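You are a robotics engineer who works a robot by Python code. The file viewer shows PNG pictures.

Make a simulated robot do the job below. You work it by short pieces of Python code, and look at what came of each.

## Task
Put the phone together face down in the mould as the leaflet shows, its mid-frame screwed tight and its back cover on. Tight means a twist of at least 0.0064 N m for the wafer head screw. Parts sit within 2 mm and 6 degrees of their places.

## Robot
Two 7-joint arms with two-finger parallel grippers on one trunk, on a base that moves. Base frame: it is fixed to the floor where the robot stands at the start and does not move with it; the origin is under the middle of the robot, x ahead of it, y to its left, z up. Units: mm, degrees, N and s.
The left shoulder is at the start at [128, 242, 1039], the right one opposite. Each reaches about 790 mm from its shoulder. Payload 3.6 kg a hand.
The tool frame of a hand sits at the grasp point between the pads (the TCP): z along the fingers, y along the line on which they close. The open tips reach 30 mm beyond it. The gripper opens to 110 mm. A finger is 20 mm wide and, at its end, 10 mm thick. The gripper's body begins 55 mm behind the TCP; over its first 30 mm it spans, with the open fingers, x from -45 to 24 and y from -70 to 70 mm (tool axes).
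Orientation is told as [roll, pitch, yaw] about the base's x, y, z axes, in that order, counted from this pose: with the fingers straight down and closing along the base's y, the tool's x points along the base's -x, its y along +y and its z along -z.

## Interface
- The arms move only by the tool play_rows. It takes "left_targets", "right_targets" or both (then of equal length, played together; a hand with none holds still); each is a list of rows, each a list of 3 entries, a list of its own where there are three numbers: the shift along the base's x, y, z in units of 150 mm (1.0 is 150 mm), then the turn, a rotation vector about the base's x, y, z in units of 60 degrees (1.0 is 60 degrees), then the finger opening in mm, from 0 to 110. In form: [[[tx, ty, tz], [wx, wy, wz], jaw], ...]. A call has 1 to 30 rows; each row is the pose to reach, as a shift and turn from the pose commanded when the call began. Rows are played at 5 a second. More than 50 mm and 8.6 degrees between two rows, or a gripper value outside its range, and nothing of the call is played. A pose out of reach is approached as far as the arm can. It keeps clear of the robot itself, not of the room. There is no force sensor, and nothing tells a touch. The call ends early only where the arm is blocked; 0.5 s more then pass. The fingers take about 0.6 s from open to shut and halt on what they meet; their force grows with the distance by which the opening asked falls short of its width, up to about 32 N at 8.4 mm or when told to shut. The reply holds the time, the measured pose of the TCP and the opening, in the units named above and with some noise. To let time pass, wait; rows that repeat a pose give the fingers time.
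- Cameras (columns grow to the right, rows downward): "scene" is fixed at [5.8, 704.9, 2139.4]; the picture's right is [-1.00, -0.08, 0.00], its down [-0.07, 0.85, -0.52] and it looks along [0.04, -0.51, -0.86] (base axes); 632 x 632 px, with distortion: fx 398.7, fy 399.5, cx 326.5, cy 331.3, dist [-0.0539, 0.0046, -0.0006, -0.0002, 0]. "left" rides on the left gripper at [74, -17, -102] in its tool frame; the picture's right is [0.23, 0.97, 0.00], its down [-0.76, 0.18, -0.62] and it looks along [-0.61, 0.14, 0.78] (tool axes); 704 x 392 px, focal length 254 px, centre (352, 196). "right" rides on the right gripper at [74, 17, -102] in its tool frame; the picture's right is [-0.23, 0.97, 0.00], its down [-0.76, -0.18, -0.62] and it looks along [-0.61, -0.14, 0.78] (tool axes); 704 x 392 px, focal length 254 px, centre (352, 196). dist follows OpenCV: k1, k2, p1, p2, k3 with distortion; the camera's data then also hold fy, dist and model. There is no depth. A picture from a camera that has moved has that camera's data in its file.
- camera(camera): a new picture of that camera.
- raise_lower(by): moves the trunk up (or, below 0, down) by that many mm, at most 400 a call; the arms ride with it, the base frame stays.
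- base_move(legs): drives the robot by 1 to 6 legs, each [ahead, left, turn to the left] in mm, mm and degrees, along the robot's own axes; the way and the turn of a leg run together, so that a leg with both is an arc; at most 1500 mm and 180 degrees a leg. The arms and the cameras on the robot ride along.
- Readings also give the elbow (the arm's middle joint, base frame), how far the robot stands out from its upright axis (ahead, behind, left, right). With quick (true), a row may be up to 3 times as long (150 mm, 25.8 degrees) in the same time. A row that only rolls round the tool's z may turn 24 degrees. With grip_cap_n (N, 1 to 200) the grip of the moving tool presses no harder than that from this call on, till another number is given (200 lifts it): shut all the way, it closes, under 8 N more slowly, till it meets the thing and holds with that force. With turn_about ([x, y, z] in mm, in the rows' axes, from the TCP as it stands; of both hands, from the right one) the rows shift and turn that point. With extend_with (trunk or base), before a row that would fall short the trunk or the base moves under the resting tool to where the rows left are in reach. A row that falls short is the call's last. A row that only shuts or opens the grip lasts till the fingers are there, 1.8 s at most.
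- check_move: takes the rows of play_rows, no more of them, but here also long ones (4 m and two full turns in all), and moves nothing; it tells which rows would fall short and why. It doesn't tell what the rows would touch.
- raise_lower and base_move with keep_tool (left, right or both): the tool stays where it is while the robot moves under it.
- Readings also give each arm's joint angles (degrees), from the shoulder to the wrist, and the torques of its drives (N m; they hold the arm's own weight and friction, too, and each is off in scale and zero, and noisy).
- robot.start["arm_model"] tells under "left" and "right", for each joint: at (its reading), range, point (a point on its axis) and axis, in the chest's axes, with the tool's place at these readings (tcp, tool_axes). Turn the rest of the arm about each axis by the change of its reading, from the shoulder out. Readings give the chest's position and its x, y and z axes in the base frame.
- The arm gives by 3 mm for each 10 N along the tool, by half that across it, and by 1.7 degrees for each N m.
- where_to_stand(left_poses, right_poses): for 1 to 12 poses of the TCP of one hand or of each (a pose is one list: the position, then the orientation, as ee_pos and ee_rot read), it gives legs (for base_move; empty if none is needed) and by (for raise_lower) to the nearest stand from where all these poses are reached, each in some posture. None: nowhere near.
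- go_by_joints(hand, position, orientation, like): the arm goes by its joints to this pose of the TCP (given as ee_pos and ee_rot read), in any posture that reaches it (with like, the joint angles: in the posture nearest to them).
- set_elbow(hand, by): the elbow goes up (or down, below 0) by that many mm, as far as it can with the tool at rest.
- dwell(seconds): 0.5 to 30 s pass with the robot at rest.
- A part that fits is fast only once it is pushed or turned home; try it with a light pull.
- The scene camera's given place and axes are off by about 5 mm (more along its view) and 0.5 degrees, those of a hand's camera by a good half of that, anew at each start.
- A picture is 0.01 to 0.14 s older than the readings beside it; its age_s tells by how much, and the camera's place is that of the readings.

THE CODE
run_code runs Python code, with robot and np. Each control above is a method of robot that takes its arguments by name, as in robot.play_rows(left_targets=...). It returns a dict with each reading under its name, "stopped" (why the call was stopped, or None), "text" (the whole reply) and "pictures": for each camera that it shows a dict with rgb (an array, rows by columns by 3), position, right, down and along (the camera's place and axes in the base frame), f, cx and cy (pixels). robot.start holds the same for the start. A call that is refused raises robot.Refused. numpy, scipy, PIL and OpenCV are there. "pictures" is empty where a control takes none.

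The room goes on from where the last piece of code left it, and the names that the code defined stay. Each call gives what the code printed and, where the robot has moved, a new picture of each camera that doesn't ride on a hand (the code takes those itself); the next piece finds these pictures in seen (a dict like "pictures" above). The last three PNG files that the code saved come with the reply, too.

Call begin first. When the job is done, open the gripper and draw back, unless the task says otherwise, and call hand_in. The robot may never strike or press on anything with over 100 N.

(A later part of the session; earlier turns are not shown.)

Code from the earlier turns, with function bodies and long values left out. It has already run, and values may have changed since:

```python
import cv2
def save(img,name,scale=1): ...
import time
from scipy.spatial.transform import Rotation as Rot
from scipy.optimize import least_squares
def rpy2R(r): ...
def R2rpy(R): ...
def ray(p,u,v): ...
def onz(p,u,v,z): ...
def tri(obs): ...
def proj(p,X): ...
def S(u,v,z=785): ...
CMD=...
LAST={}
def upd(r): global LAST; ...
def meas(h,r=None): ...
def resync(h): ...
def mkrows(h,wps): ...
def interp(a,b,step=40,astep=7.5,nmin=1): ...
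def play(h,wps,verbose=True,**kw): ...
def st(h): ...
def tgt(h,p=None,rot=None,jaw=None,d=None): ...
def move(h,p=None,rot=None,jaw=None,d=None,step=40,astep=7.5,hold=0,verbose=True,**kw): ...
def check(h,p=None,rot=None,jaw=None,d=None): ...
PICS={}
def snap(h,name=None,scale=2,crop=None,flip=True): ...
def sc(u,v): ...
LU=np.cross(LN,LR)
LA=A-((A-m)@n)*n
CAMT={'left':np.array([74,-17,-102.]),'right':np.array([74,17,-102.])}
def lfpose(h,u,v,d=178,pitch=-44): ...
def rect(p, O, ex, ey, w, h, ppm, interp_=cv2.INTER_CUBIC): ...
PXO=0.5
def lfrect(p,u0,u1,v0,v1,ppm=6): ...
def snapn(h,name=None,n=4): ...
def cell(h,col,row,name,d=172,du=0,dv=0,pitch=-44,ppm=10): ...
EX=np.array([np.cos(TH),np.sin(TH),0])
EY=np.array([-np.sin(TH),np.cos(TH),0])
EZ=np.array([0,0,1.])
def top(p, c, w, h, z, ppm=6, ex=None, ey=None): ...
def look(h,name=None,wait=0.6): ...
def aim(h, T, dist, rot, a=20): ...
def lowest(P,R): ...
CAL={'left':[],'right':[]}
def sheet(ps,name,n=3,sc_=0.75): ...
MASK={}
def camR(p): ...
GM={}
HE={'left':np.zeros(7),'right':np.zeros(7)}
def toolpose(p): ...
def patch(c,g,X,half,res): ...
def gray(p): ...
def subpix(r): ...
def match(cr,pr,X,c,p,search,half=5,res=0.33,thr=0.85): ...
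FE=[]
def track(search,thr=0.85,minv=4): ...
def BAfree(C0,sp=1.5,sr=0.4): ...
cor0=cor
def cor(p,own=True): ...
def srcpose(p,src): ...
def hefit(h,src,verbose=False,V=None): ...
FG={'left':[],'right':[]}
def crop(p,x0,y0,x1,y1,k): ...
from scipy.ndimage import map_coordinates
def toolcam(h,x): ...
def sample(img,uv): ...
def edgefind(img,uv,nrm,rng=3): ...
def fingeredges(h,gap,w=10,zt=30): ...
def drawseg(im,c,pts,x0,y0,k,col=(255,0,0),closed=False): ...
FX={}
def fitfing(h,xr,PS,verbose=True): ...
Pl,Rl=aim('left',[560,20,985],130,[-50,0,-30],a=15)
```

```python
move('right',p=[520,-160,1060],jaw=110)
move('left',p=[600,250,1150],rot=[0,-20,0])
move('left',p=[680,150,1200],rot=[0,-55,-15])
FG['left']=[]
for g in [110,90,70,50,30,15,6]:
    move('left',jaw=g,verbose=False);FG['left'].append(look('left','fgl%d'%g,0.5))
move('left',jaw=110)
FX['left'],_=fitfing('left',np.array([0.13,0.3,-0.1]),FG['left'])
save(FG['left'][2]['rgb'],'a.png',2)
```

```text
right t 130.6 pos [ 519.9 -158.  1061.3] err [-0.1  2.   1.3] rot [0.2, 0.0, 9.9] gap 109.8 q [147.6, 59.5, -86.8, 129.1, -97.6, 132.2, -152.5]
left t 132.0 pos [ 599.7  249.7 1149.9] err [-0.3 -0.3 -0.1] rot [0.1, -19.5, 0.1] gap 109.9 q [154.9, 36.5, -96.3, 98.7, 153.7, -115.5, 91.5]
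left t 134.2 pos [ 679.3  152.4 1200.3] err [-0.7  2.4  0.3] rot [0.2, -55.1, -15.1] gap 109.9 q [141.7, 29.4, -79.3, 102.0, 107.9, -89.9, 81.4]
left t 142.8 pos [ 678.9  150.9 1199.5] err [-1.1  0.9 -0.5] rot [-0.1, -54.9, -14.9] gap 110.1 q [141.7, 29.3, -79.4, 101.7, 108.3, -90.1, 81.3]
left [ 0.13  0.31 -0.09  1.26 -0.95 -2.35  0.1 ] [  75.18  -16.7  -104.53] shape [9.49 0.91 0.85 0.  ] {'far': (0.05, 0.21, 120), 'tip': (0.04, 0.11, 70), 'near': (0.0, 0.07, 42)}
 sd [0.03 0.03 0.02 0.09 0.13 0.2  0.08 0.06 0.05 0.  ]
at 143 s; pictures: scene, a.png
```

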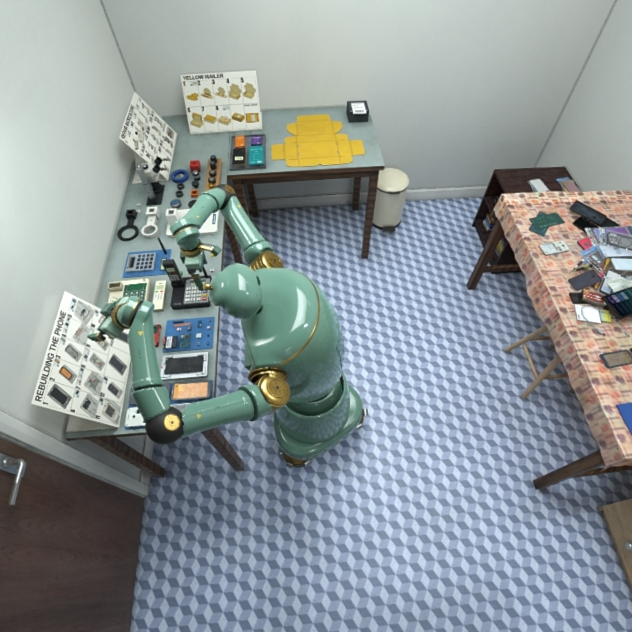

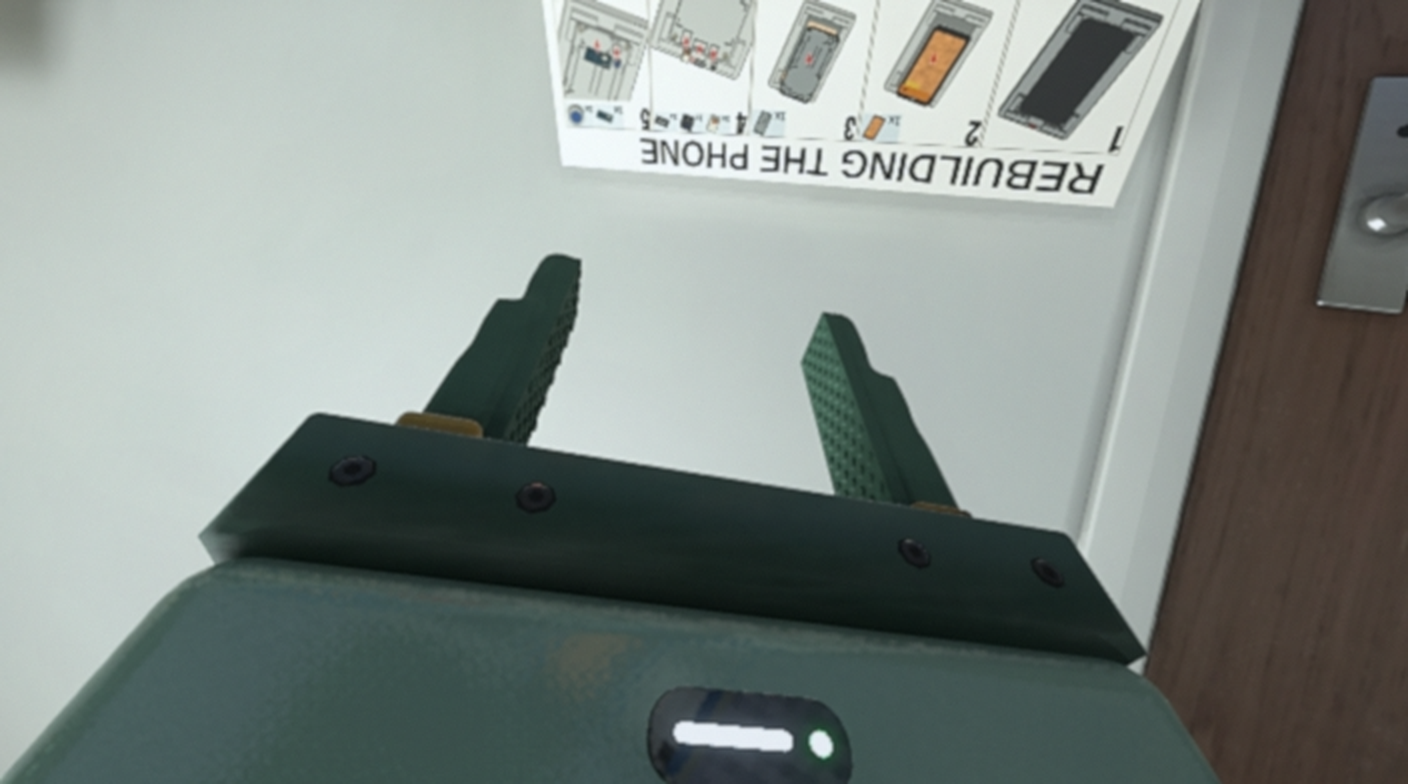

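```python
HE['left']=FX['left'].copy();HE['right']=FX['right'].copy()
def W(a,b,z=0): return np.array([570,100,0])+a*EX+b*EY+z*EZ
def toW(X): 
    e=np.asarray(X,float)-np.array([570,100,0]);return np.stack([e@EX,e@EY,e[...,2]],-1)
def campose(h,c,rot):
    R=rpy2R(rot);return np.array(c,float)-R@CAMT[h],R
for n,X in dict(mouldTop=onz(cor(PICS['cr11']),420,105,800),earp=onz(cor(PICS['cr1']),380,35,800)).items(): print(n,toW(X))
planL2=[(W(-150,100,885),[0,-40,10]),(W(-150,180,885),[0,-40,10]),(W(-90,180,885),[0,-40,10]),(W(-30,170,885),[0,-40,10]),(W(-40,270,885),[0,-40,-60]),(W(10,280,885),[0,-40,-80]),(W(90,280,885),[0,-40,-80]),(W(10,190,885),[0,-40,-80]),(W(-10,110,885),[0,-40,-80]),(W(-150,0,885),[0,-40,10])]
move('left',p=[600,250,1080],rot=[0,-40,10])
for c,rot in planL2:
    P_,R_=campose('left',c,rot);print(toW(P_),round(lowest(P_,R_)),end=' ');check('left',p=P_,rot=R_)
print(toW([730,81,910]),toW(LA),toW(LA+297*LU))
```

```text
mouldTop [-20.47  41.29 800.  ]
earp [ -56.68 -112.11  800.  ]
left t 144.3 pos [ 599.7  252.2 1081.9] err [-0.3  2.2  1.9] rot [-0.2, -40.1, 10.2] gap 110.1 q [149.4, 43.6, -95.8, 125.1, 120.5, -103.0, 113.9]
[-27.81 117.43 854.43] 825 left hand would fall short: row 4, 5, 6, 7 (row 4: joint 4 at its end (1 is at the shoulder); short by 5.0 mm and 0.0 degrees; the last pose is in reach with the trunk moved by 100.0 mm; with extend_with the robot looks for a place from which the rows are in reach)
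[-27.81 197.43 854.43] 825 left hand would fall short: row 4, 5, 6, 7 (row 4: joint 4 at its end (1 is at the shoulder); short by 28.0 mm and 0.0 degrees; the last pose is in reach with the trunk moved by 100.0 mm; with extend_with the robot looks for a place from which the rows are in reach)
[ 32.19 197.43 854.43] 825 left hand would fall short: row 6 (row 6: joint 4 at its end (1 is at the shoulder); short by 39.0 mm and 0.0 degrees; the last pose is in reach with the trunk moved by 50.0 mm; with extend_with the robot looks for a place from which the rows are in reach)
[ 92.19 187.43 854.43] 825 every row is in reach
[ 18.17 161.14 854.43] 825 every row is in reach
[ 27.43 157.81 854.43] 825 every row is in reach
[107.43 157.81 854.43] 825 every row is in reach
[ 27.43  67.81 854.43] 825 every row is in reach
[  7.43 -12.19 854.43] 825 every row is in reach
[-27.81  17.43 854.43] 825 every row is in reach
[154.43 -45.96 910.  ] [243.39 204.34 783.52] [ 388.89  204.88 1042.44]
at 144 s; pictures: scene
```

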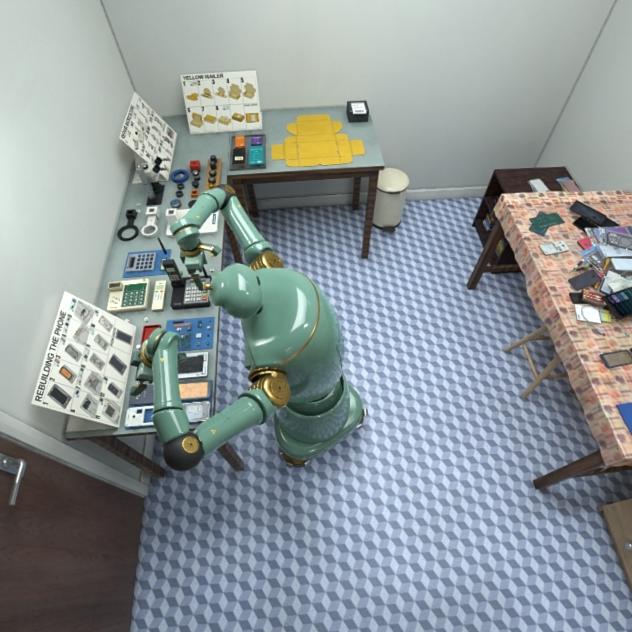

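```python
planL2=[(W(-30,170,885),[0,-40,10]),(W(-90,250,885),[0,-40,-35]),(W(-30,280,885),[0,-40,-80]),(W(30,280,885),[0,-40,-80]),(W(110,280,885),[0,-40,-80]),(W(90,200,885),[0,-40,-80]),(W(0,190,885),[0,-40,-80]),(W(-10,110,885),[0,-40,-80]),(W(-100,80,885),[0,-40,-35]),(W(-30,0,885),[0,-40,-80]),(W(30,0,885),[0,-40,-80])]
move('left',p=W(90,187,930),verbose=False)
N=[]
for i,(c,rot) in enumerate(planL2):
    P_,R_=campose('left',c,rot)
    move('left',p=P_,rot=R_,verbose=False,step=30)
    p=look('left','sl%d'%i);N.append(p);print(i,toW(p['tcp']),p['q'],LAST['left_elbow'])
CAL['left']+=N
move('left',d=[0,0,100])
def sheet2(ps,name,n=2,k=1.1):
    ims=[cv2.resize(p['rgb'][:250],None,fx=k,fy=k,interpolation=cv2.INTER_CUBIC) for p in ps]
    while len(ims)%n: ims.append(ims[0]*0)
    save(np.vstack([np.hstack(ims[i:i+n]) for i in range(0,len(ims),n)]),name)
sheet2(N,'a.png')
```

```text
0 [ 92.23 189.67 856.8 ] [ 116.1   52.4 -107.6  132.    71.4  -88.2  115.2] [381.1, 535.8, 1061.1]
1 [  9.09 177.75 857.8 ] [ 114.8   73.  -107.1  142.1   76.1  -54.2   48.5] [277.2, 578.4, 1043.7]
2 [-11.08 158.5  856.4 ] [ 116.8   68.6 -107.2  128.1  128.5  -56.4  -27.7] [302.1, 569.1, 1048.6]
3 [ 48.51 158.05 855.6 ] [ 113.8   60.7 -104.9  113.8  135.3  -59.1  -34.8] [341.4, 555.4, 1054.2]
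4 [129.98 156.76 856.6 ] [ 109.9   49.9 -100.2   92.7  144.1  -67.1  -41.9] [394.5, 527.2, 1043.7]
5 [106.87  79.98 856.  ] [ 112.6   42.8 -103.3   99.9  135.6  -56.4  -31.8] [424.8, 504.2, 1052.2]
6 [ 18.45  70.39 855.8 ] [ 118.7   48.8 -110.6  121.3  121.4  -45.3  -18.3] [393.6, 525.3, 1073.0]
7 [  8.64  -9.92 856.1 ] [ 120.7   33.8 -112.   119.6  110.5  -37.6   -2.6] [452.5, 465.9, 1090.2]
8 [ -0.6    7.11 854.8 ] [ 120.7   30.5 -111.   137.2   64.   -66.9   96.8] [462.4, 451.1, 1089.6]
9 [ -12.8 -121.7  855.3] [ 123.3   12.1 -112.5  111.9   98.1  -31.3   19. ] [501.7, 362.8, 1111.4]
10 [  47.1  -119.76  854.9 ] [ 116.9   13.2 -107.2   99.   114.5  -39.6   -0.9] [508.2, 369.1, 1079.7]
left t 167.2 pos [638.4 -11.1 955.1] err [0.87 1.24 0.67] rot [-0.2, -40.1, -79.6] gap 110.1 q [125.6, 14.3, -99.7, 97.8, 128.5, -50.6, 0.4]
at 167 s; pictures: scene, a.png
```

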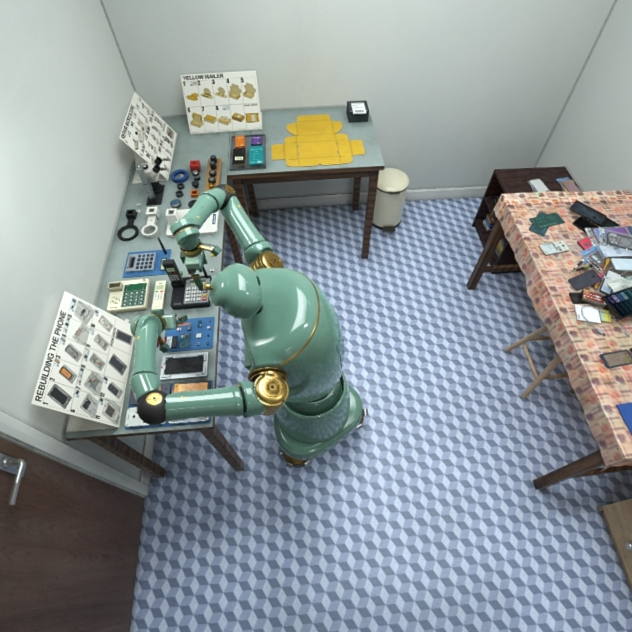

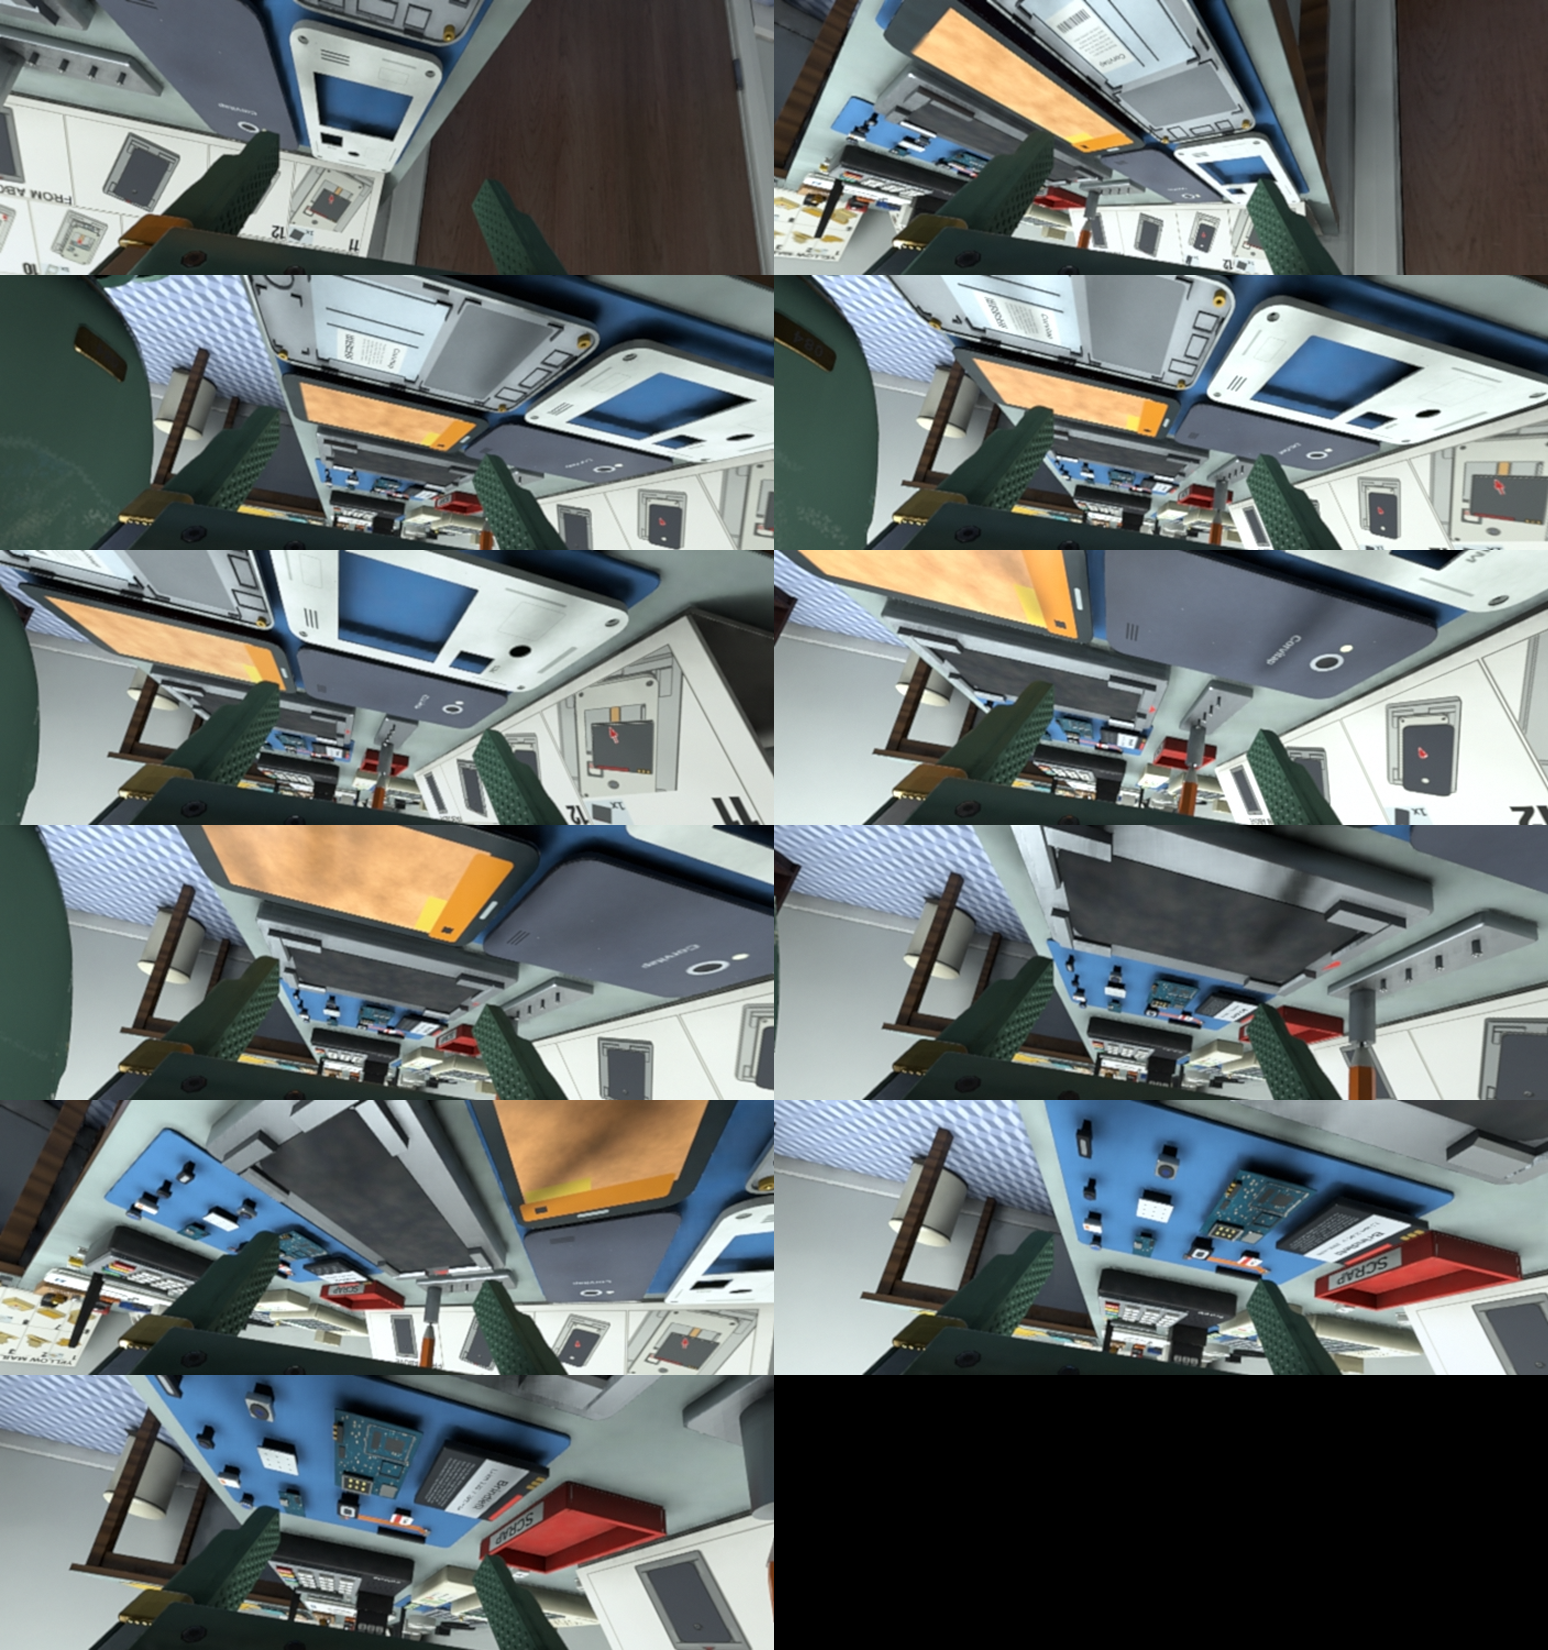

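```python
move('left',p=W(0,200,1000),rot=[0,-10,-30])
move('right',p=W(0,-130,980),rot=[0,-30,10])
planR2=[(W(-150,-130,883),[0,-40,10]),(W(-150,-180,883),[0,-40,15]),(W(-100,-150,883),[0,-40,10]),(W(-55,-160,883),[0,-40,10]),(W(-30,-130,885),[0,-40,10]),(W(-140,-20,888),[0,-40,10]),
 (W(-90,-140,950),[0,0,10]),(W(-50,-150,950),[0,0,10]),(W(0,-150,950),[0,0,10]),(W(30,-150,950),[0,0,10]),(W(-70,-10,950),[0,0,10]),(W(0,0,950),[0,0,10])]
for c,rot in planR2:
    P_,R_=campose('right',c,rot);print(toW(P_),round(lowest(P_,R_)),end=' ');check('right',p=P_,rot=R_)
X=np.array([f['X'] for f in FE if f['obs']]);print(np.percentile(X[:,2],[0,10,50,90,100]))
print(toW(onz(cor(PICS['cr1']),180,140,815)),toW(onz(cor(PICS['cr3']),140,190,790)),toW(onz(cor(PICS['cr3']),130,20,790)))
```

```text
left t 169.5 pos [ 536.   296.6 1002.9] err [ 0.04 -0.48  2.9 ] rot [-0.3, -10.6, -30.0] gap 110.1 q [153.7, 55.1, -111.9, 124.3, 145.4, -96.7, 53.9]
right t 170.9 pos [591.8 -29.5 981.7] err [-0.33 -1.4   1.7 ] rot [0.0, -29.6, 9.7] gap 109.8 q [135.0, 37.6, -91.5, 136.1, -128.2, 108.7, -116.1]
[ -27.69 -146.57  852.43] 823 right hand would fall short: row 2, 3, 4 (row 2: joint 4 at its end (1 is at the shoulder); short by 17.0 mm and 1.0 degrees; the last pose is in reach with the trunk moved by 100.0 mm; with extend_with the robot looks for a place from which the rows are in reach)
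[ -26.71 -185.85  852.43] 823 right hand would fall short: row 2, 3, 4 (row 2: joint 4 at its end (1 is at the shoulder); short by 28.0 mm and 2.0 degrees; the last pose is in reach with the trunk moved by 100.0 mm; with extend_with the robot looks for a place from which the rows are in reach)
[  22.31 -166.57  852.43] 823 right hand would fall short: row 4 (row 4: joint 4 at its end (1 is at the shoulder); short by 34.0 mm and 3.0 degrees; the last pose is in reach with the trunk moved by 50.0 mm; with extend_with the robot looks for a place from which the rows are in reach)
[  67.31 -176.57  852.43] 823 every row is in reach
[  92.31 -146.57  854.43] 825 every row is in reach
[-17.69 -36.57 857.43] 828 every row is in reach
[ -15.94 -156.74  848.  ] 818 every row is in reach
[  24.06 -166.74  848.  ] 818 every row is in reach
[  74.06 -166.74  848.  ] 818 every row is in reach
[ 104.06 -166.74  848.  ] 818 every row is in reach
[  4.06 -26.74 848.  ] 818 every row is in reach
[ 74.06 -16.74 848.  ] 818 every row is in reach
[782.11 788.05 789.39 792.86 795.58]
[ -30.56 -246.99  815.  ] [ 111.13 -301.39  790.  ] [ -27.74 -283.4   790.  ]
at 171 s; pictures: scene
```

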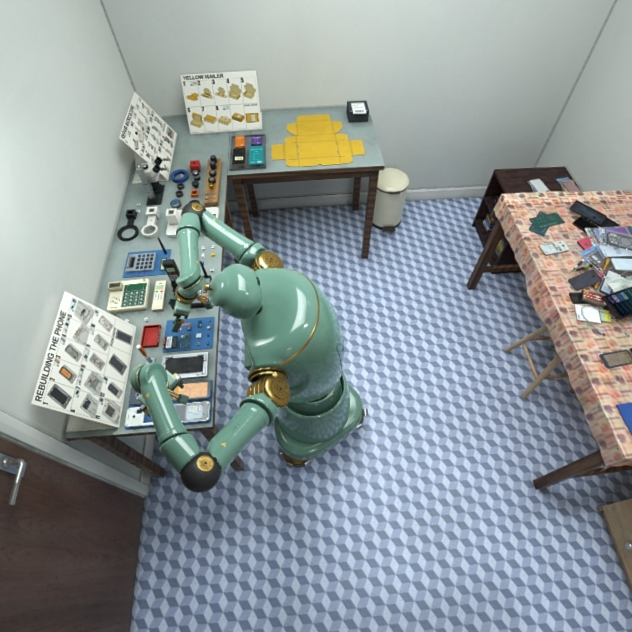

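```python
r=upd(robot.raise_lower(by=100));print(r['text'])
resync('left');resync('right')
move('right',p=W(-20,-146,930),rot=[0,-40,10])
N=[]
for i,(c,rot) in enumerate(planR2):
    P_,R_=campose('right',c,rot)
    if i in(5,6,10): move('right',d=[0,0,25],verbose=False);move('right',p=P_+[0,0,25],rot=R_,verbose=False)
    move('right',p=P_,rot=R_,verbose=False,step=25)
    p=look('right','sr%d'%i);N.append(p);print(i,toW(p['tcp']),p['q'],LAST['right_elbow'],p['chest'])
CAL['right']+=N
move('right',d=[0,0,60])
sheet2(N,'a.png')
```

```text
time: 172.7
left_ee_pos: [537.0, 298.7, 1100.3]
left_ee_rot: [0.0, -9.7, -30.1]
left_finger_gap: 110.1
left_joint angles: [131.1, 53.0, -98.4, 115.6, 143.1, -106.1, 56.0]
left_joint torques: [16.69, -2.15, 6.64, -2.14, 0.03, -0.29, 0.0]
left_elbow: [313.4, 527.1, 1243.4]
right_ee_pos: [592.2, -26.8, 1079.3]
right_ee_rot: [0.1, -29.6, 9.8]
right_finger_gap: 109.8
right_joint angles: [133.4, 36.2, -101.9, 128.8, -124.1, 96.6, -116.4]
right_joint torques: [18.61, 0.34, 4.03, -3.41, -0.39, -0.06, 0.0]
right_elbow: [509.7, -332.2, 1282.7]
trunk travel left (down, up): [-257.0, 506.0]
robot x, y, heading: [130.0, 11.1, 10.2]
stands out: [506.0, 296.0, 540.0, 469.0]
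chest position: [196.3, 22.3, 1144.2]
chest axes: [[0.9671, 0.1702, -0.1891], [-0.1734, 0.9849, -0.0001], [0.1862, 0.0329, 0.982]]
right t 174.2 pos [574.7 -50.2 930.9] err [-0.44 -2.93  0.9 ] rot [-0.2, -40.5, 10.4] gap 109.8 q [127.6, 26.6, -132.7, 142.5, -163.7, 87.7, -77.7]
0 [ -22.93 -147.45  904.2 ] [ 135.6   10.8 -146.2  141.1 -163.1   74.5  -54.4] [532.8, -203.6, 1292.8] [ 197.2   23.1 1140. ]
1 [ -21.5  -149.73  905.8 ] [ 135.9   11.5 -146.8  141.4 -163.8   73.9  -54.7] [527.4, -212.4, 1295.3] [ 197.3   23.  1140. ]
2 [  26.29 -128.65  905.3 ] [ 131.9   11.6 -141.5  129.1 -153.1   71.7  -62.8] [533.8, -207.2, 1277.0] [ 195.9   23.5 1143.1]
3 [  69.41 -139.85  906.3 ] [ 130.3   15.3 -141.6  121.3 -149.9   66.1  -70. ] [542.1, -226.5, 1270.3] [ 197.    23.  1142.9]
4 [  94.91 -108.54  908.5 ] [ 128.4   11.  -138.8  113.4 -143.9   64.3  -73.8] [542.9, -201.5, 1263.4] [ 197.    23.  1142.9]
5 [-15.74   2.31 908.7 ] [ 129.3   -9.9 -127.6  117.9 -138.8   80.2  -62.6] [514.6, -90.5, 1269.8] [ 196.9   23.  1142.9]
6 [ -13.45 -119.56  899.6 ] [ 124.8   20.8 -127.8  112.7  -97.3   70.2 -115.4] [546.9, -251.7, 1243.9] [ 196.9   23.  1143. ]
7 [  27.37 -129.45  899.8 ] [ 123.5   20.8 -128.3  104.   -94.7   71.8 -125. ] [553.8, -252.7, 1237.4] [ 197.    23.  1142.9]
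8 [  78.45 -128.63  901.1 ] [ 120.6   17.8 -127.7   90.7  -91.3   74.8 -136.2] [556.5, -232.9, 1225.9] [ 197.    23.  1142.9]
9 [ 107.63 -128.9   899.6 ] [ 118.5   15.6 -127.5   82.   -89.6   76.8 -142.9] [559.1, -221.5, 1216.0] [ 197.1   23.  1142.9]
10 [  6.3   12.41 902.8 ] [ 119.1   -0.3 -120.1   90.6  -91.3   76.5 -117.5] [549.0, -130.8, 1224.1] [ 196.9   23.  1142.9]
11 [ 76.5   19.87 903.9 ] [ 114.9   -5.2 -121.5   69.6  -88.2   82.1 -134.8] [546.7, -105.4, 1199.4] [ 197.    23.  1142.9]
right t 198.8 pos [642.5 133.3 961.7] err [-3.33 37.19 53.7 ] rot [-3.6, 0.3, 6.8] gap 109.8 q [121.3, -4.3, -119.1, 70.0, -85.9, 88.1, -138.7]
at 199 s; pictures: scene, a.png
```

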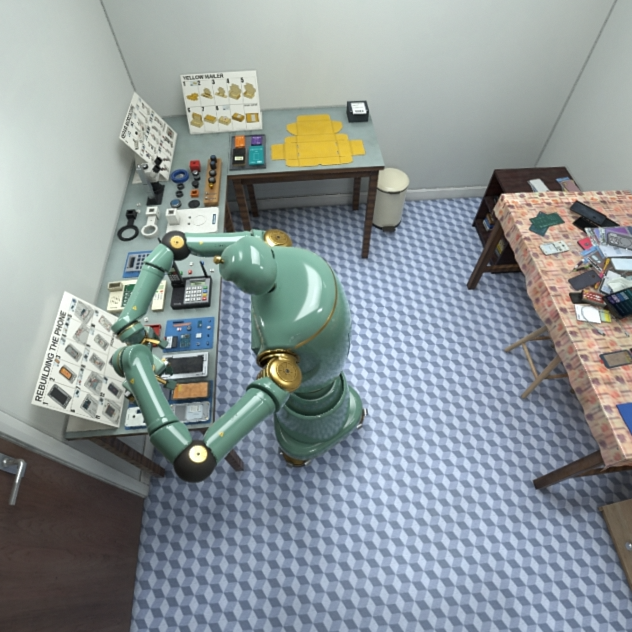

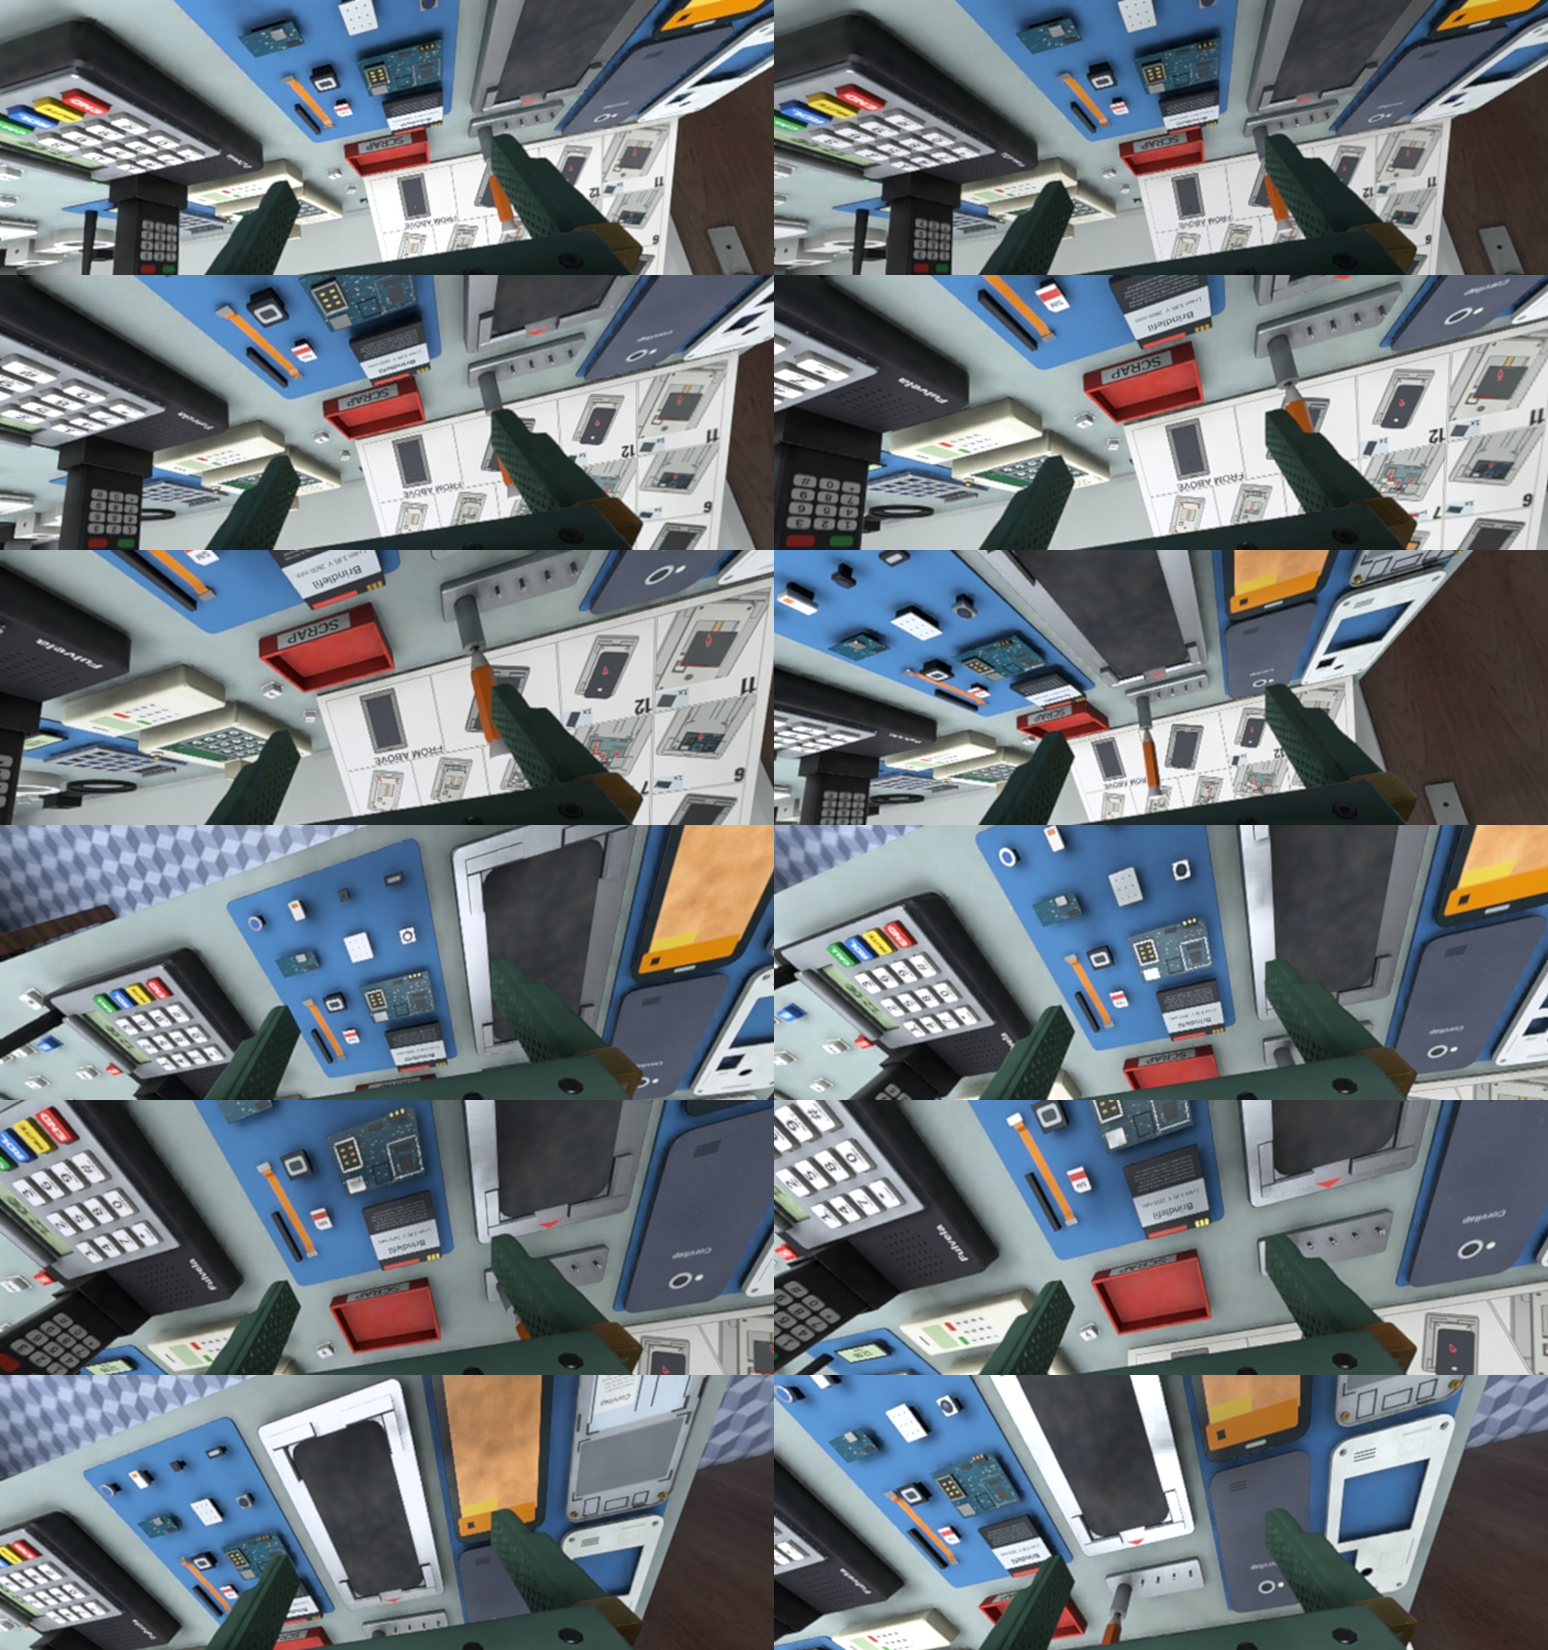

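```python
resync('right')
def play(h,wps,verbose=True,tol=7,chk=True,**kw):
    r=None
    for i in range(0,len(wps),30):
        w=wps[i:i+30];rows=mkrows(h,w)
        if chk:
            t=robot.check_move(**{h+'_targets':rows})['text']
            if 'every row is in reach' not in t: print(t);raise RuntimeError('reach')
        r=upd(robot.play_rows(**{h+'_targets':rows},**kw))
        CMD[h]=[np.array(w[-1][0],float),w[-1][1],w[-1][2]]
        extra=r['text'].split('time:')[0].strip()
        if extra: print('NOTE',extra)
        p,R=meas(h)
        if r['stopped'] or np.linalg.norm(p-CMD[h][0])>tol:
            print('STOPPED/ERR',r['stopped'],p-CMD[h][0]);print(r['text']);resync(h);raise RuntimeError('stopped')
    if verbose: st(h)
    return r
def st(h):
    p,R=meas(h)
    print(h,'t',LAST['time'],'W',toW(p),'err',p-CMD[h][0],'rot',LAST[h+'_ee_rot'],'gap',LAST[h+'_finger_gap'],'q',LAST[h+'_joint angles'])
move('right',p=W(20,-130,960),rot=[0,0,10])
r=upd(robot.set_elbow(hand='right',by=-60));st('right');print(r['right_elbow'])
planR2=[(W(-90,-140,950),[0,0,10]),(W(-50,-150,950),[0,0,10]),(W(0,-150,950),[0,0,10]),(W(30,-150,950),[0,0,10]),(W(-55,-160,883),[0,-40,10]),(W(-100,-150,883),[0,-40,10]),(W(-130,-200,895),[0,-35,30]),(W(-130,-130,895),[0,-35,10])]
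for c,rot in planR2:
    P_,R_=campose('right',c,rot);print(toW(P_),round(lowest(P_,R_)),end=' ');check('right',p=P_,rot=R_)
```

```text
right t 200.4 W [  19.28 -129.88  960.6 ] err [-0.74 -0.    0.6 ] rot [0.1, -0.3, 9.7] gap 109.8 q [128.3, 26.3, -123.4, 107.7, -92.0, 76.0, -131.3]
right t 201.4 W [  21.57 -130.68  960.8 ] err [ 1.66 -0.4   0.8 ] rot [0.1, -0.2, 9.6] gap 109.8 q [116.4, 31.4, -107.9, 107.6, -107.2, 91.8, -134.0]
[550.7, -297.4, 1211.6]
[ -15.94 -156.74  848.  ] 818 every row is in reach
[  24.06 -166.74  848.  ] 818 every row is in reach
[  74.06 -166.74  848.  ] 818 every row is in reach
[ 104.06 -166.74  848.  ] 818 every row is in reach
[  67.31 -176.57  852.43] 823 every row is in reach
[  22.31 -166.57  852.43] 823 right hand would fall short: row 5 (row 5: joint 3, 5 at its end (1 is at the shoulder); short by 11.0 mm and 4.0 degrees; another posture of the arm reaches the last pose; with extend_with the robot looks for a place from which the rows are in reach)
[ -12.33 -174.82  853.89] 824 right hand would fall short: row 6 (row 6: joint 5 at its end (1 is at the shoulder); short by 10.0 mm and 3.0 degrees; another posture of the arm reaches the last pose; with extend_with the robot looks for a place from which the rows are in reach)
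[ -10.82 -146.58  853.89] 824 every row is in reach
at 201 s; pictures: scene
```

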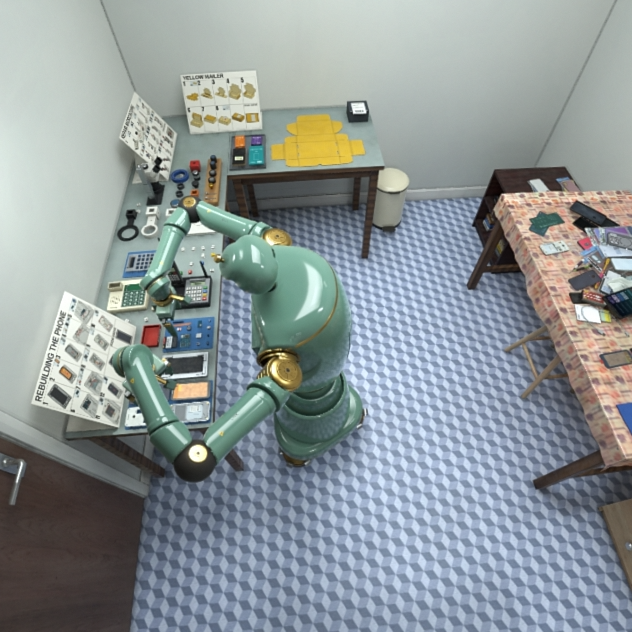

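```python
planR2=[(W(-90,-140,950),[0,0,10]),(W(-50,-150,950),[0,0,10]),(W(0,-150,950),[0,0,10]),(W(30,-150,950),[0,0,10]),(W(-45,-160,890),[0,-35,10]),(W(-85,-150,890),[0,-35,10]),(W(-135,-130,895),[0,-33,10]),(W(-135,-170,900),[0,-30,10])]
N=[]
for i,(c,rot) in enumerate(planR2):
    P_,R_=campose('right',c,rot)
    try:
        if i==0: move('right',p=P_+[0,0,30],rot=R_,verbose=False)
        if i==4: move('right',p=P_+[0,0,15],rot=R_,verbose=False)
        move('right',p=P_,rot=R_,verbose=False,step=25)
    except RuntimeError as e:
        if str(e)=='reach': continue
        raise
    p=look('right','tr%d'%i);N.append(p);print(i,toW(p['tcp']),p['q'],LAST['right_elbow'],p['chest'])
CAL['right']+=N
move('right',p=W(20,-130,920),rot=[0,0,10])
sheet2(N,'a.png')
```

```text
0 [ -16.94 -155.08  847.5 ] [ 104.4   35.7 -114.9  114.5 -120.    80.3 -123. ] [549.2, -325.4, 1148.8] [ 193.9   21.7 1145.4]
1 [  22.94 -166.23  846.4 ] [ 104.4   34.7 -114.5  105.8 -116.    79.7 -131.3] [549.8, -316.8, 1147.5] [ 193.9   21.7 1145.4]
2 [  75.11 -166.21  847.2 ] [ 103.5   30.2 -113.5   92.2 -111.2   80.  -141.2] [557.6, -295.5, 1144.6] [ 194.    22.9 1147.4]
3 [ 103.91 -165.7   846.7 ] [ 102.7   27.1 -113.    83.7 -108.6   80.5 -147.2] [561.3, -278.4, 1140.7] [ 193.9   22.9 1147.5]
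4 [  75.23 -176.07  848.7 ] [ 103.5   37.7 -121.   116.8 -162.2   74.6 -101. ] [544.8, -334.0, 1142.5] [ 193.9   22.9 1147.5]
5 [  35.4  -164.63  848.7 ] [ 115.6   28.3 -137.5  124.6 -163.6   71.2  -80.1] [555.7, -291.2, 1194.6] [ 193.9   22.9 1147.4]
6 [ -17.93 -144.35  847.4 ] [ 121.9   17.4 -143.3  132.9 -163.4   73.3  -65. ] [557.1, -234.3, 1228.2] [ 196.4   24.1 1143.2]
7 [ -19.9  -185.11  846.8 ] [ 119.9   30.  -143.4  134.3 -164.1   71.1  -75.1] [546.3, -304.6, 1214.8] [ 194.8   22.9 1145.3]
right t 217.0 W [  21.77 -127.77  919.5 ] err [ 1.36  2.5  -0.5 ] rot [0.0, 0.1, 10.2] gap 109.8 q [121.9, 25.6, -123.6, 106.5, -97.1, 73.6, -128.8]
at 217 s; pictures: scene, a.png
```

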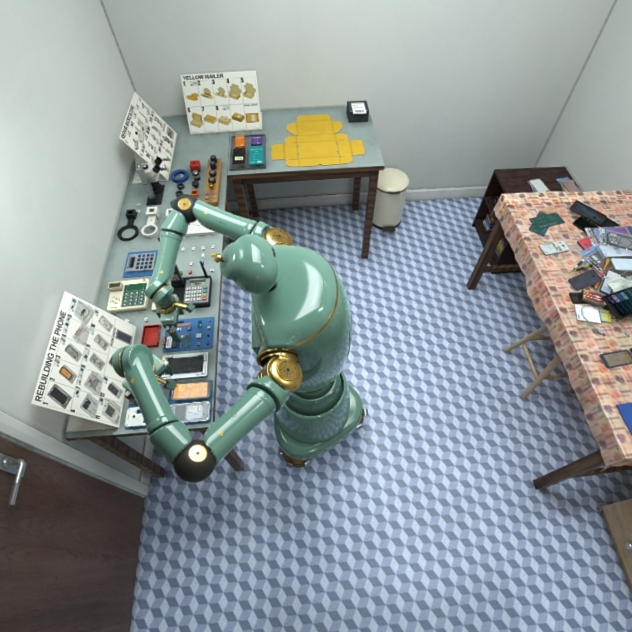

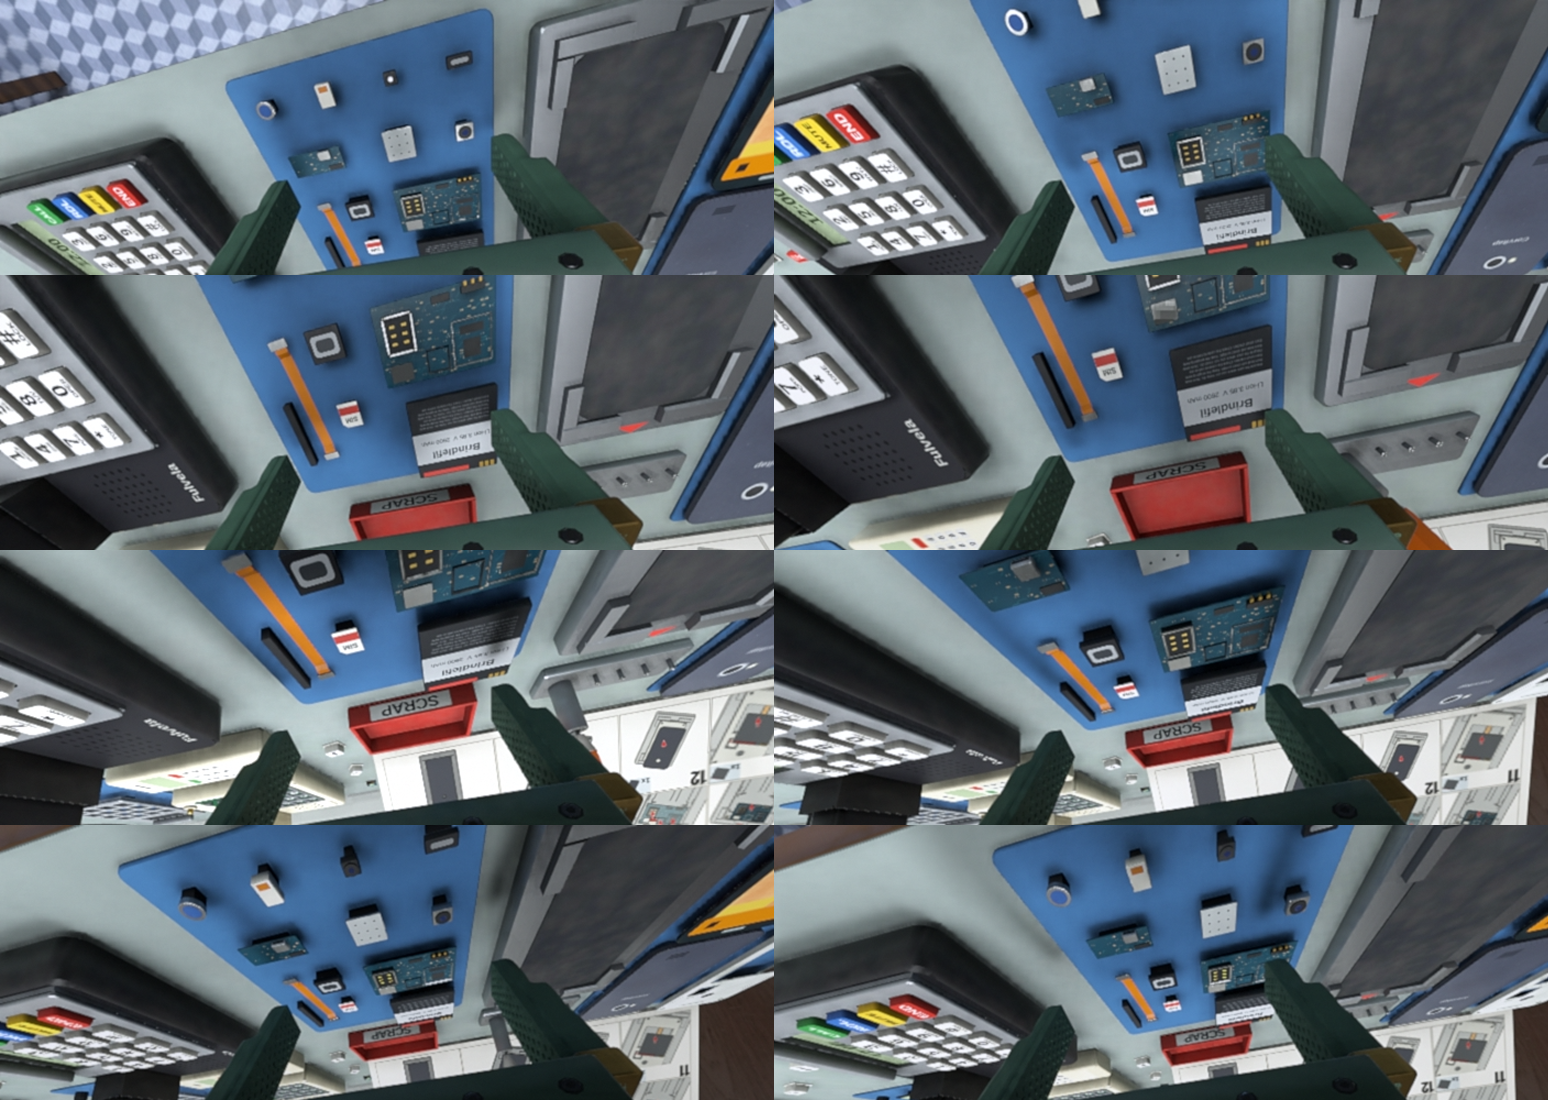

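```python
def pred(p):
    # camera pose from the readings (mean of the two sources) with calibrated mount
    return cor0(p,own=False)
VIEWS=CAL['left']+CAL['right']
def pnp(c,Xs,UV,sp=1.0,sr=0.2,c0=None):
    c0=c0 or c
    Rr=np.stack([c0['right'],c0['down'],c0['along']],1);P0=c0['position'];piv=P0+Rr@np.array([0,-40,130.])
    def mk(x):
        G=Rot.from_rotvec(x[:3],degrees=True).as_matrix();return piv+G@(P0-piv)+x[3:],G@Rr
    def res(x):
        P,R=mk(x);Y=(Xs-P)@R
        return np.concatenate([((Y[:,:2]/Y[:,2:]*c['f']+[352,196]-UV)/0.2).ravel(),x[:3]/sr,x[3:]/sp])
    o=least_squares(res,np.zeros(6),loss='soft_l1',f_scale=2);o=least_squares(res,o.x,loss='cauchy',f_scale=1.5)
    e=np.linalg.norm(o.fun[:-6].reshape(-1,2),axis=1)*0.2
    P,R=mk(o.x);return P,R,e,o.x,np.sqrt(np.diag(np.linalg.inv(o.jac.T@o.jac)))
for p in VIEWS: p.pop('vis',None)
# re-seed features, with more of them from the close views
oldFE=[f for f in FE if f['obs']];FE=[]
refs=[PICS[n] for n in ['tr0','tr1','tr2','tr3','cl1','cl2','cl11','cl12','cl13','cl4','cr1','cr2','cr8','cr14','cr16','cr9','sr10','sr11','cl8','cr3']]
OX=np.array([f['X'] for f in oldFE])+[-2.4,0.4,2.3]
for pr in refs:
    c=cor(pr);g=cv2.cvtColor(pr['rgb'],cv2.COLOR_RGB2GRAY)
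    pts=cv2.goodFeaturesToTrack(g,300,0.01,6,mask=cv2.erode(MASK[pr['hand']],np.ones((15,15),np.uint8)),blockSize=5)[:,0]+PXO
    for u,v in pts:
        o,d=ray(c,u,v)
        if d[2]>-0.75: continue
        X=onz(c,u,v,792);e=toW(X)
        if not(-100<e[0]<225 and -240<e[1]<215): continue
        if any(np.linalg.norm(f['X']-X)<4 for f in FE): continue
        FE.append(dict(X=X,ref=pr,uv=np.array([u,v])))
print(len(FE))
def track(search,thr=0.85,minv=4,cosmin=0.5,half=4.5):
    C=[cor(p) for p in VIEWS]
    for f in FE:
        cr=cor(f['ref']);X=onz(cr,*f['uv'],f['X'][2]);ob=[]
        for k,(p,c) in enumerate(zip(VIEWS,C)):
            if p is f['ref']: ob.append((k,f['uv']));continue
            d=c['position']-X
            if d[2]/np.linalg.norm(d)<cosmin: continue
            uv=proj(c,X)
            if not(0<uv[0]<704 and 0<uv[1]<330): continue
            m=match(cr,f['ref'],X,c,p,search,thr=thr,half=half)
            if m is not None: ob.append((k,m[0]))
        f['obs']=ob
        if len(ob)>=minv:
            X,e=tri([(C[k],*uv) for k,uv in ob]);f['e']=e
            if 775<X[2]<830: f['X']=X
            else: f['obs']=[]
        else: f['obs']=[]
    print('features',sum(len(f['obs'])>0 for f in FE),'obs',sum(len(f['obs']) for f in FE),'median err',np.median(np.concatenate([f['e'] for f in FE if f['obs']])))
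C0=[pred(p) for p in VIEWS]
t0=time.time();track(5,cosmin=0.7);BAfree(C0,sp=0.25,sr=0.05);track(3,0.86);BAfree(C0,sp=0.25,sr=0.05);track(2,0.88);BAfree(C0,sp=0.25,sr=0.05);print(time.time()-t0)
def vtool(p):
    c=cor(p);h=p['hand'];t=toolcam(h,HE[h]);Rt=np.stack([t['right'],t['down'],t['along']],1)
    R=np.stack([c['right'],c['down'],c['along']],1)@Rt.T
    return c['position']-R@t['position'],R
D=[]
for p in VIEWS:
    t,R=vtool(p);a=toolpose(p)
    D.append(np.r_[t-p['tcp'],t-(p['position']-a[1]@GM[p['hand']][0]),Rot.from_matrix(R@a[1].T).as_rotvec(degrees=True)])
D=np.array(D);nl=len(CAL['left'])
print(D[:nl].mean(0),D[:nl].std(0));print(D[nl:].mean(0),D[nl:].std(0))
```

```text
539
features 280 obs 3183 median err 0.54
px err median 0.12121778795255499 90% 0.46357990146307926 fs [ 0.1  -0.01] n per view [ 89  73  56  72  74  52  67  73  55 110  24  82  61  34   2   0   3   3   1   0   1   0   0   0   0  99  87  72  94  91  85  78  75  88  22  33 141
  31  82  53  67  98   8   8  18  15  15   0 107 124  90  76  82  80  81  91  76  60  12   2   5   5]
features 298 obs 4454 median err 0.14
px err median 0.13233657238879193 90% 0.5469251100157013 fs [ 0.04 -0.06] n per view [115 112  58  76  80  61  98  96  70 121 101 127  81  50  12  13  33  28  19  17  12   6  12  14  26 118 102  77 114 119  99  81  72  84  18  30 138
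 113 106  99 105 108  54  55  70  36  27  44 117 133  98  80 123 119  86  94  80  64  47  43  33  30]
features 281 obs 4080 median err 0.1
px err median 0.12472623272517469 90% 0.4670630076826229 fs [ 0.03 -0.09] n per view [111 103  51  74  77  55  89  91  68 111  81 118  77  47   9  15  30  25  19  18  12   3  10  13  18 112  94  67  99 100  88  75  64  75  16  27 129
 103 106  94  97 102  47  48  64  36  24  35 109 124  89  75 115 108  79  85  71  58  39  42  29  30]
76.68110060691833
[ 0.08  0.18 -0.27 -0.3  -0.2  -0.05 -0.01 -0.04 -0.06] [0.75 0.54 0.67 0.8  0.71 0.68 0.07 0.07 0.05]
[-0.02  0.12  0.02  0.18 -0.07  0.17  0.02  0.01  0.02] [0.7  0.57 0.54 0.58 0.56 0.7  0.05 0.06 0.06]
at 217 s; pictures: none, as the robot has not moved
```

```python
def grid(a0,a1,b0,b1,z,ppm):
    a=a1-(np.arange(int(round((a1-a0)*ppm)))+.5)/ppm;b=b1-(np.arange(int(round((b1-b0)*ppm)))+.5)/ppm
    return W(0,0,z)[None,None]+a[:,None,None]*EX+b[None,:,None]*EY
def warp(p,G,img=None,mask=None):
    c=cor(p);d=G-c['position'];dep=d@c['along'];uv=(proj(c,G)-PXO).astype(np.float32)
    im=cv2.remap(p['rgb'].astype(np.float32) if img is None else img,uv[...,0],uv[...,1],cv2.INTER_CUBIC)
    m=(cv2.remap(p.get('mask',MASK[p['hand']]) if mask is None else mask,uv[...,0],uv[...,1],cv2.INTER_NEAREST)>0)&(dep>20)
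    dist=np.linalg.norm(d,axis=-1);cosv=-d[...,2]/dist
    dens=254**2*cosv*dist/np.maximum(dep,1)**3  # px per mm2
    return im,m,dens,cosv
def ortho(V,a0,a1,b0,b1,z,ppm=8,cosmin=0.8,pw=3,ticks=True):
    G=grid(a0,a1,b0,b1,z,ppm);acc=0;ws=1e-9
    for p in V:
        im,m,dens,cv_=warp(p,G);w=(m*(cv_>cosmin)*dens**pw*cv_**6)[...,None];acc=acc+im*w;ws=ws+w
    out=np.clip(acc/ws,0,255).astype(np.uint8)
    if ticks: out=addticks(out,a0,a1,b0,b1,ppm)
    return out
def addticks(out,a0,a1,b0,b1,ppm):
    out=np.ascontiguousarray(out)
    stp=10 if ppm<14 else 5
    for a in np.arange(np.ceil(a0/stp)*stp,a1,stp):
        y=int((a1-a)*ppm);cv2.line(out,(0,y),(8,y),(255,255,0),1);cv2.putText(out,'%d'%a,(9,y+4),0,0.4,(255,255,0),1)
    for b in np.arange(np.ceil(b0/stp)*stp,b1,stp):
        x=int((b1-b)*ppm);cv2.line(out,(x,0),(x,8),(255,255,0),1);cv2.putText(out,'%d'%b,(x-12,20),0,0.4,(255,255,0),1)
    return out
def zsweep(V,a0,a1,b0,b1,z0,z1,dz=0.25,cosmin=0.45,nmax=24):
    zs=np.arange(z0,z1+.01,dz);G=grid(a0,a1,b0,b1,(z0+z1)/2,3);U=[]
    for p in V:
        im,m,dens,cv_=warp(p,G)
        if m.mean()>0.98 and cv_.mean()>cosmin: U.append((dens.mean(),p))
    U=[u[1] for u in sorted(U,key=lambda u:-u[0])[:nmax]];sc_=[]
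    for z in zs:
        G=grid(a0,a1,b0,b1,z,3);A=[]
        for p in U:
            im=warp(p,G,gray(p))[0];im=im-im.mean((0,1));A.append(im.ravel()/(np.linalg.norm(im)+1e-6))
        A=np.array(A);sc_.append((np.linalg.norm(A.sum(0))**2-len(A))/(len(A)*(len(A)-1)))
    i=int(np.argmax(sc_));z=zs[i]
    if 0<i<len(zs)-1: z+=dz*0.5*(sc_[i-1]-sc_[i+1])/(sc_[i-1]+sc_[i+1]-2*sc_[i])
    return round(float(z),2),round(float(sc_[i]),2),len(U)
save(ortho(VIEWS,-90,130,-240,-50,792,6),'a.png')
save(ortho(VIEWS,-100,220,-60,220,792,4.5),'b.png')
```

```text
at 217 s; pictures: a.png, b.png
```

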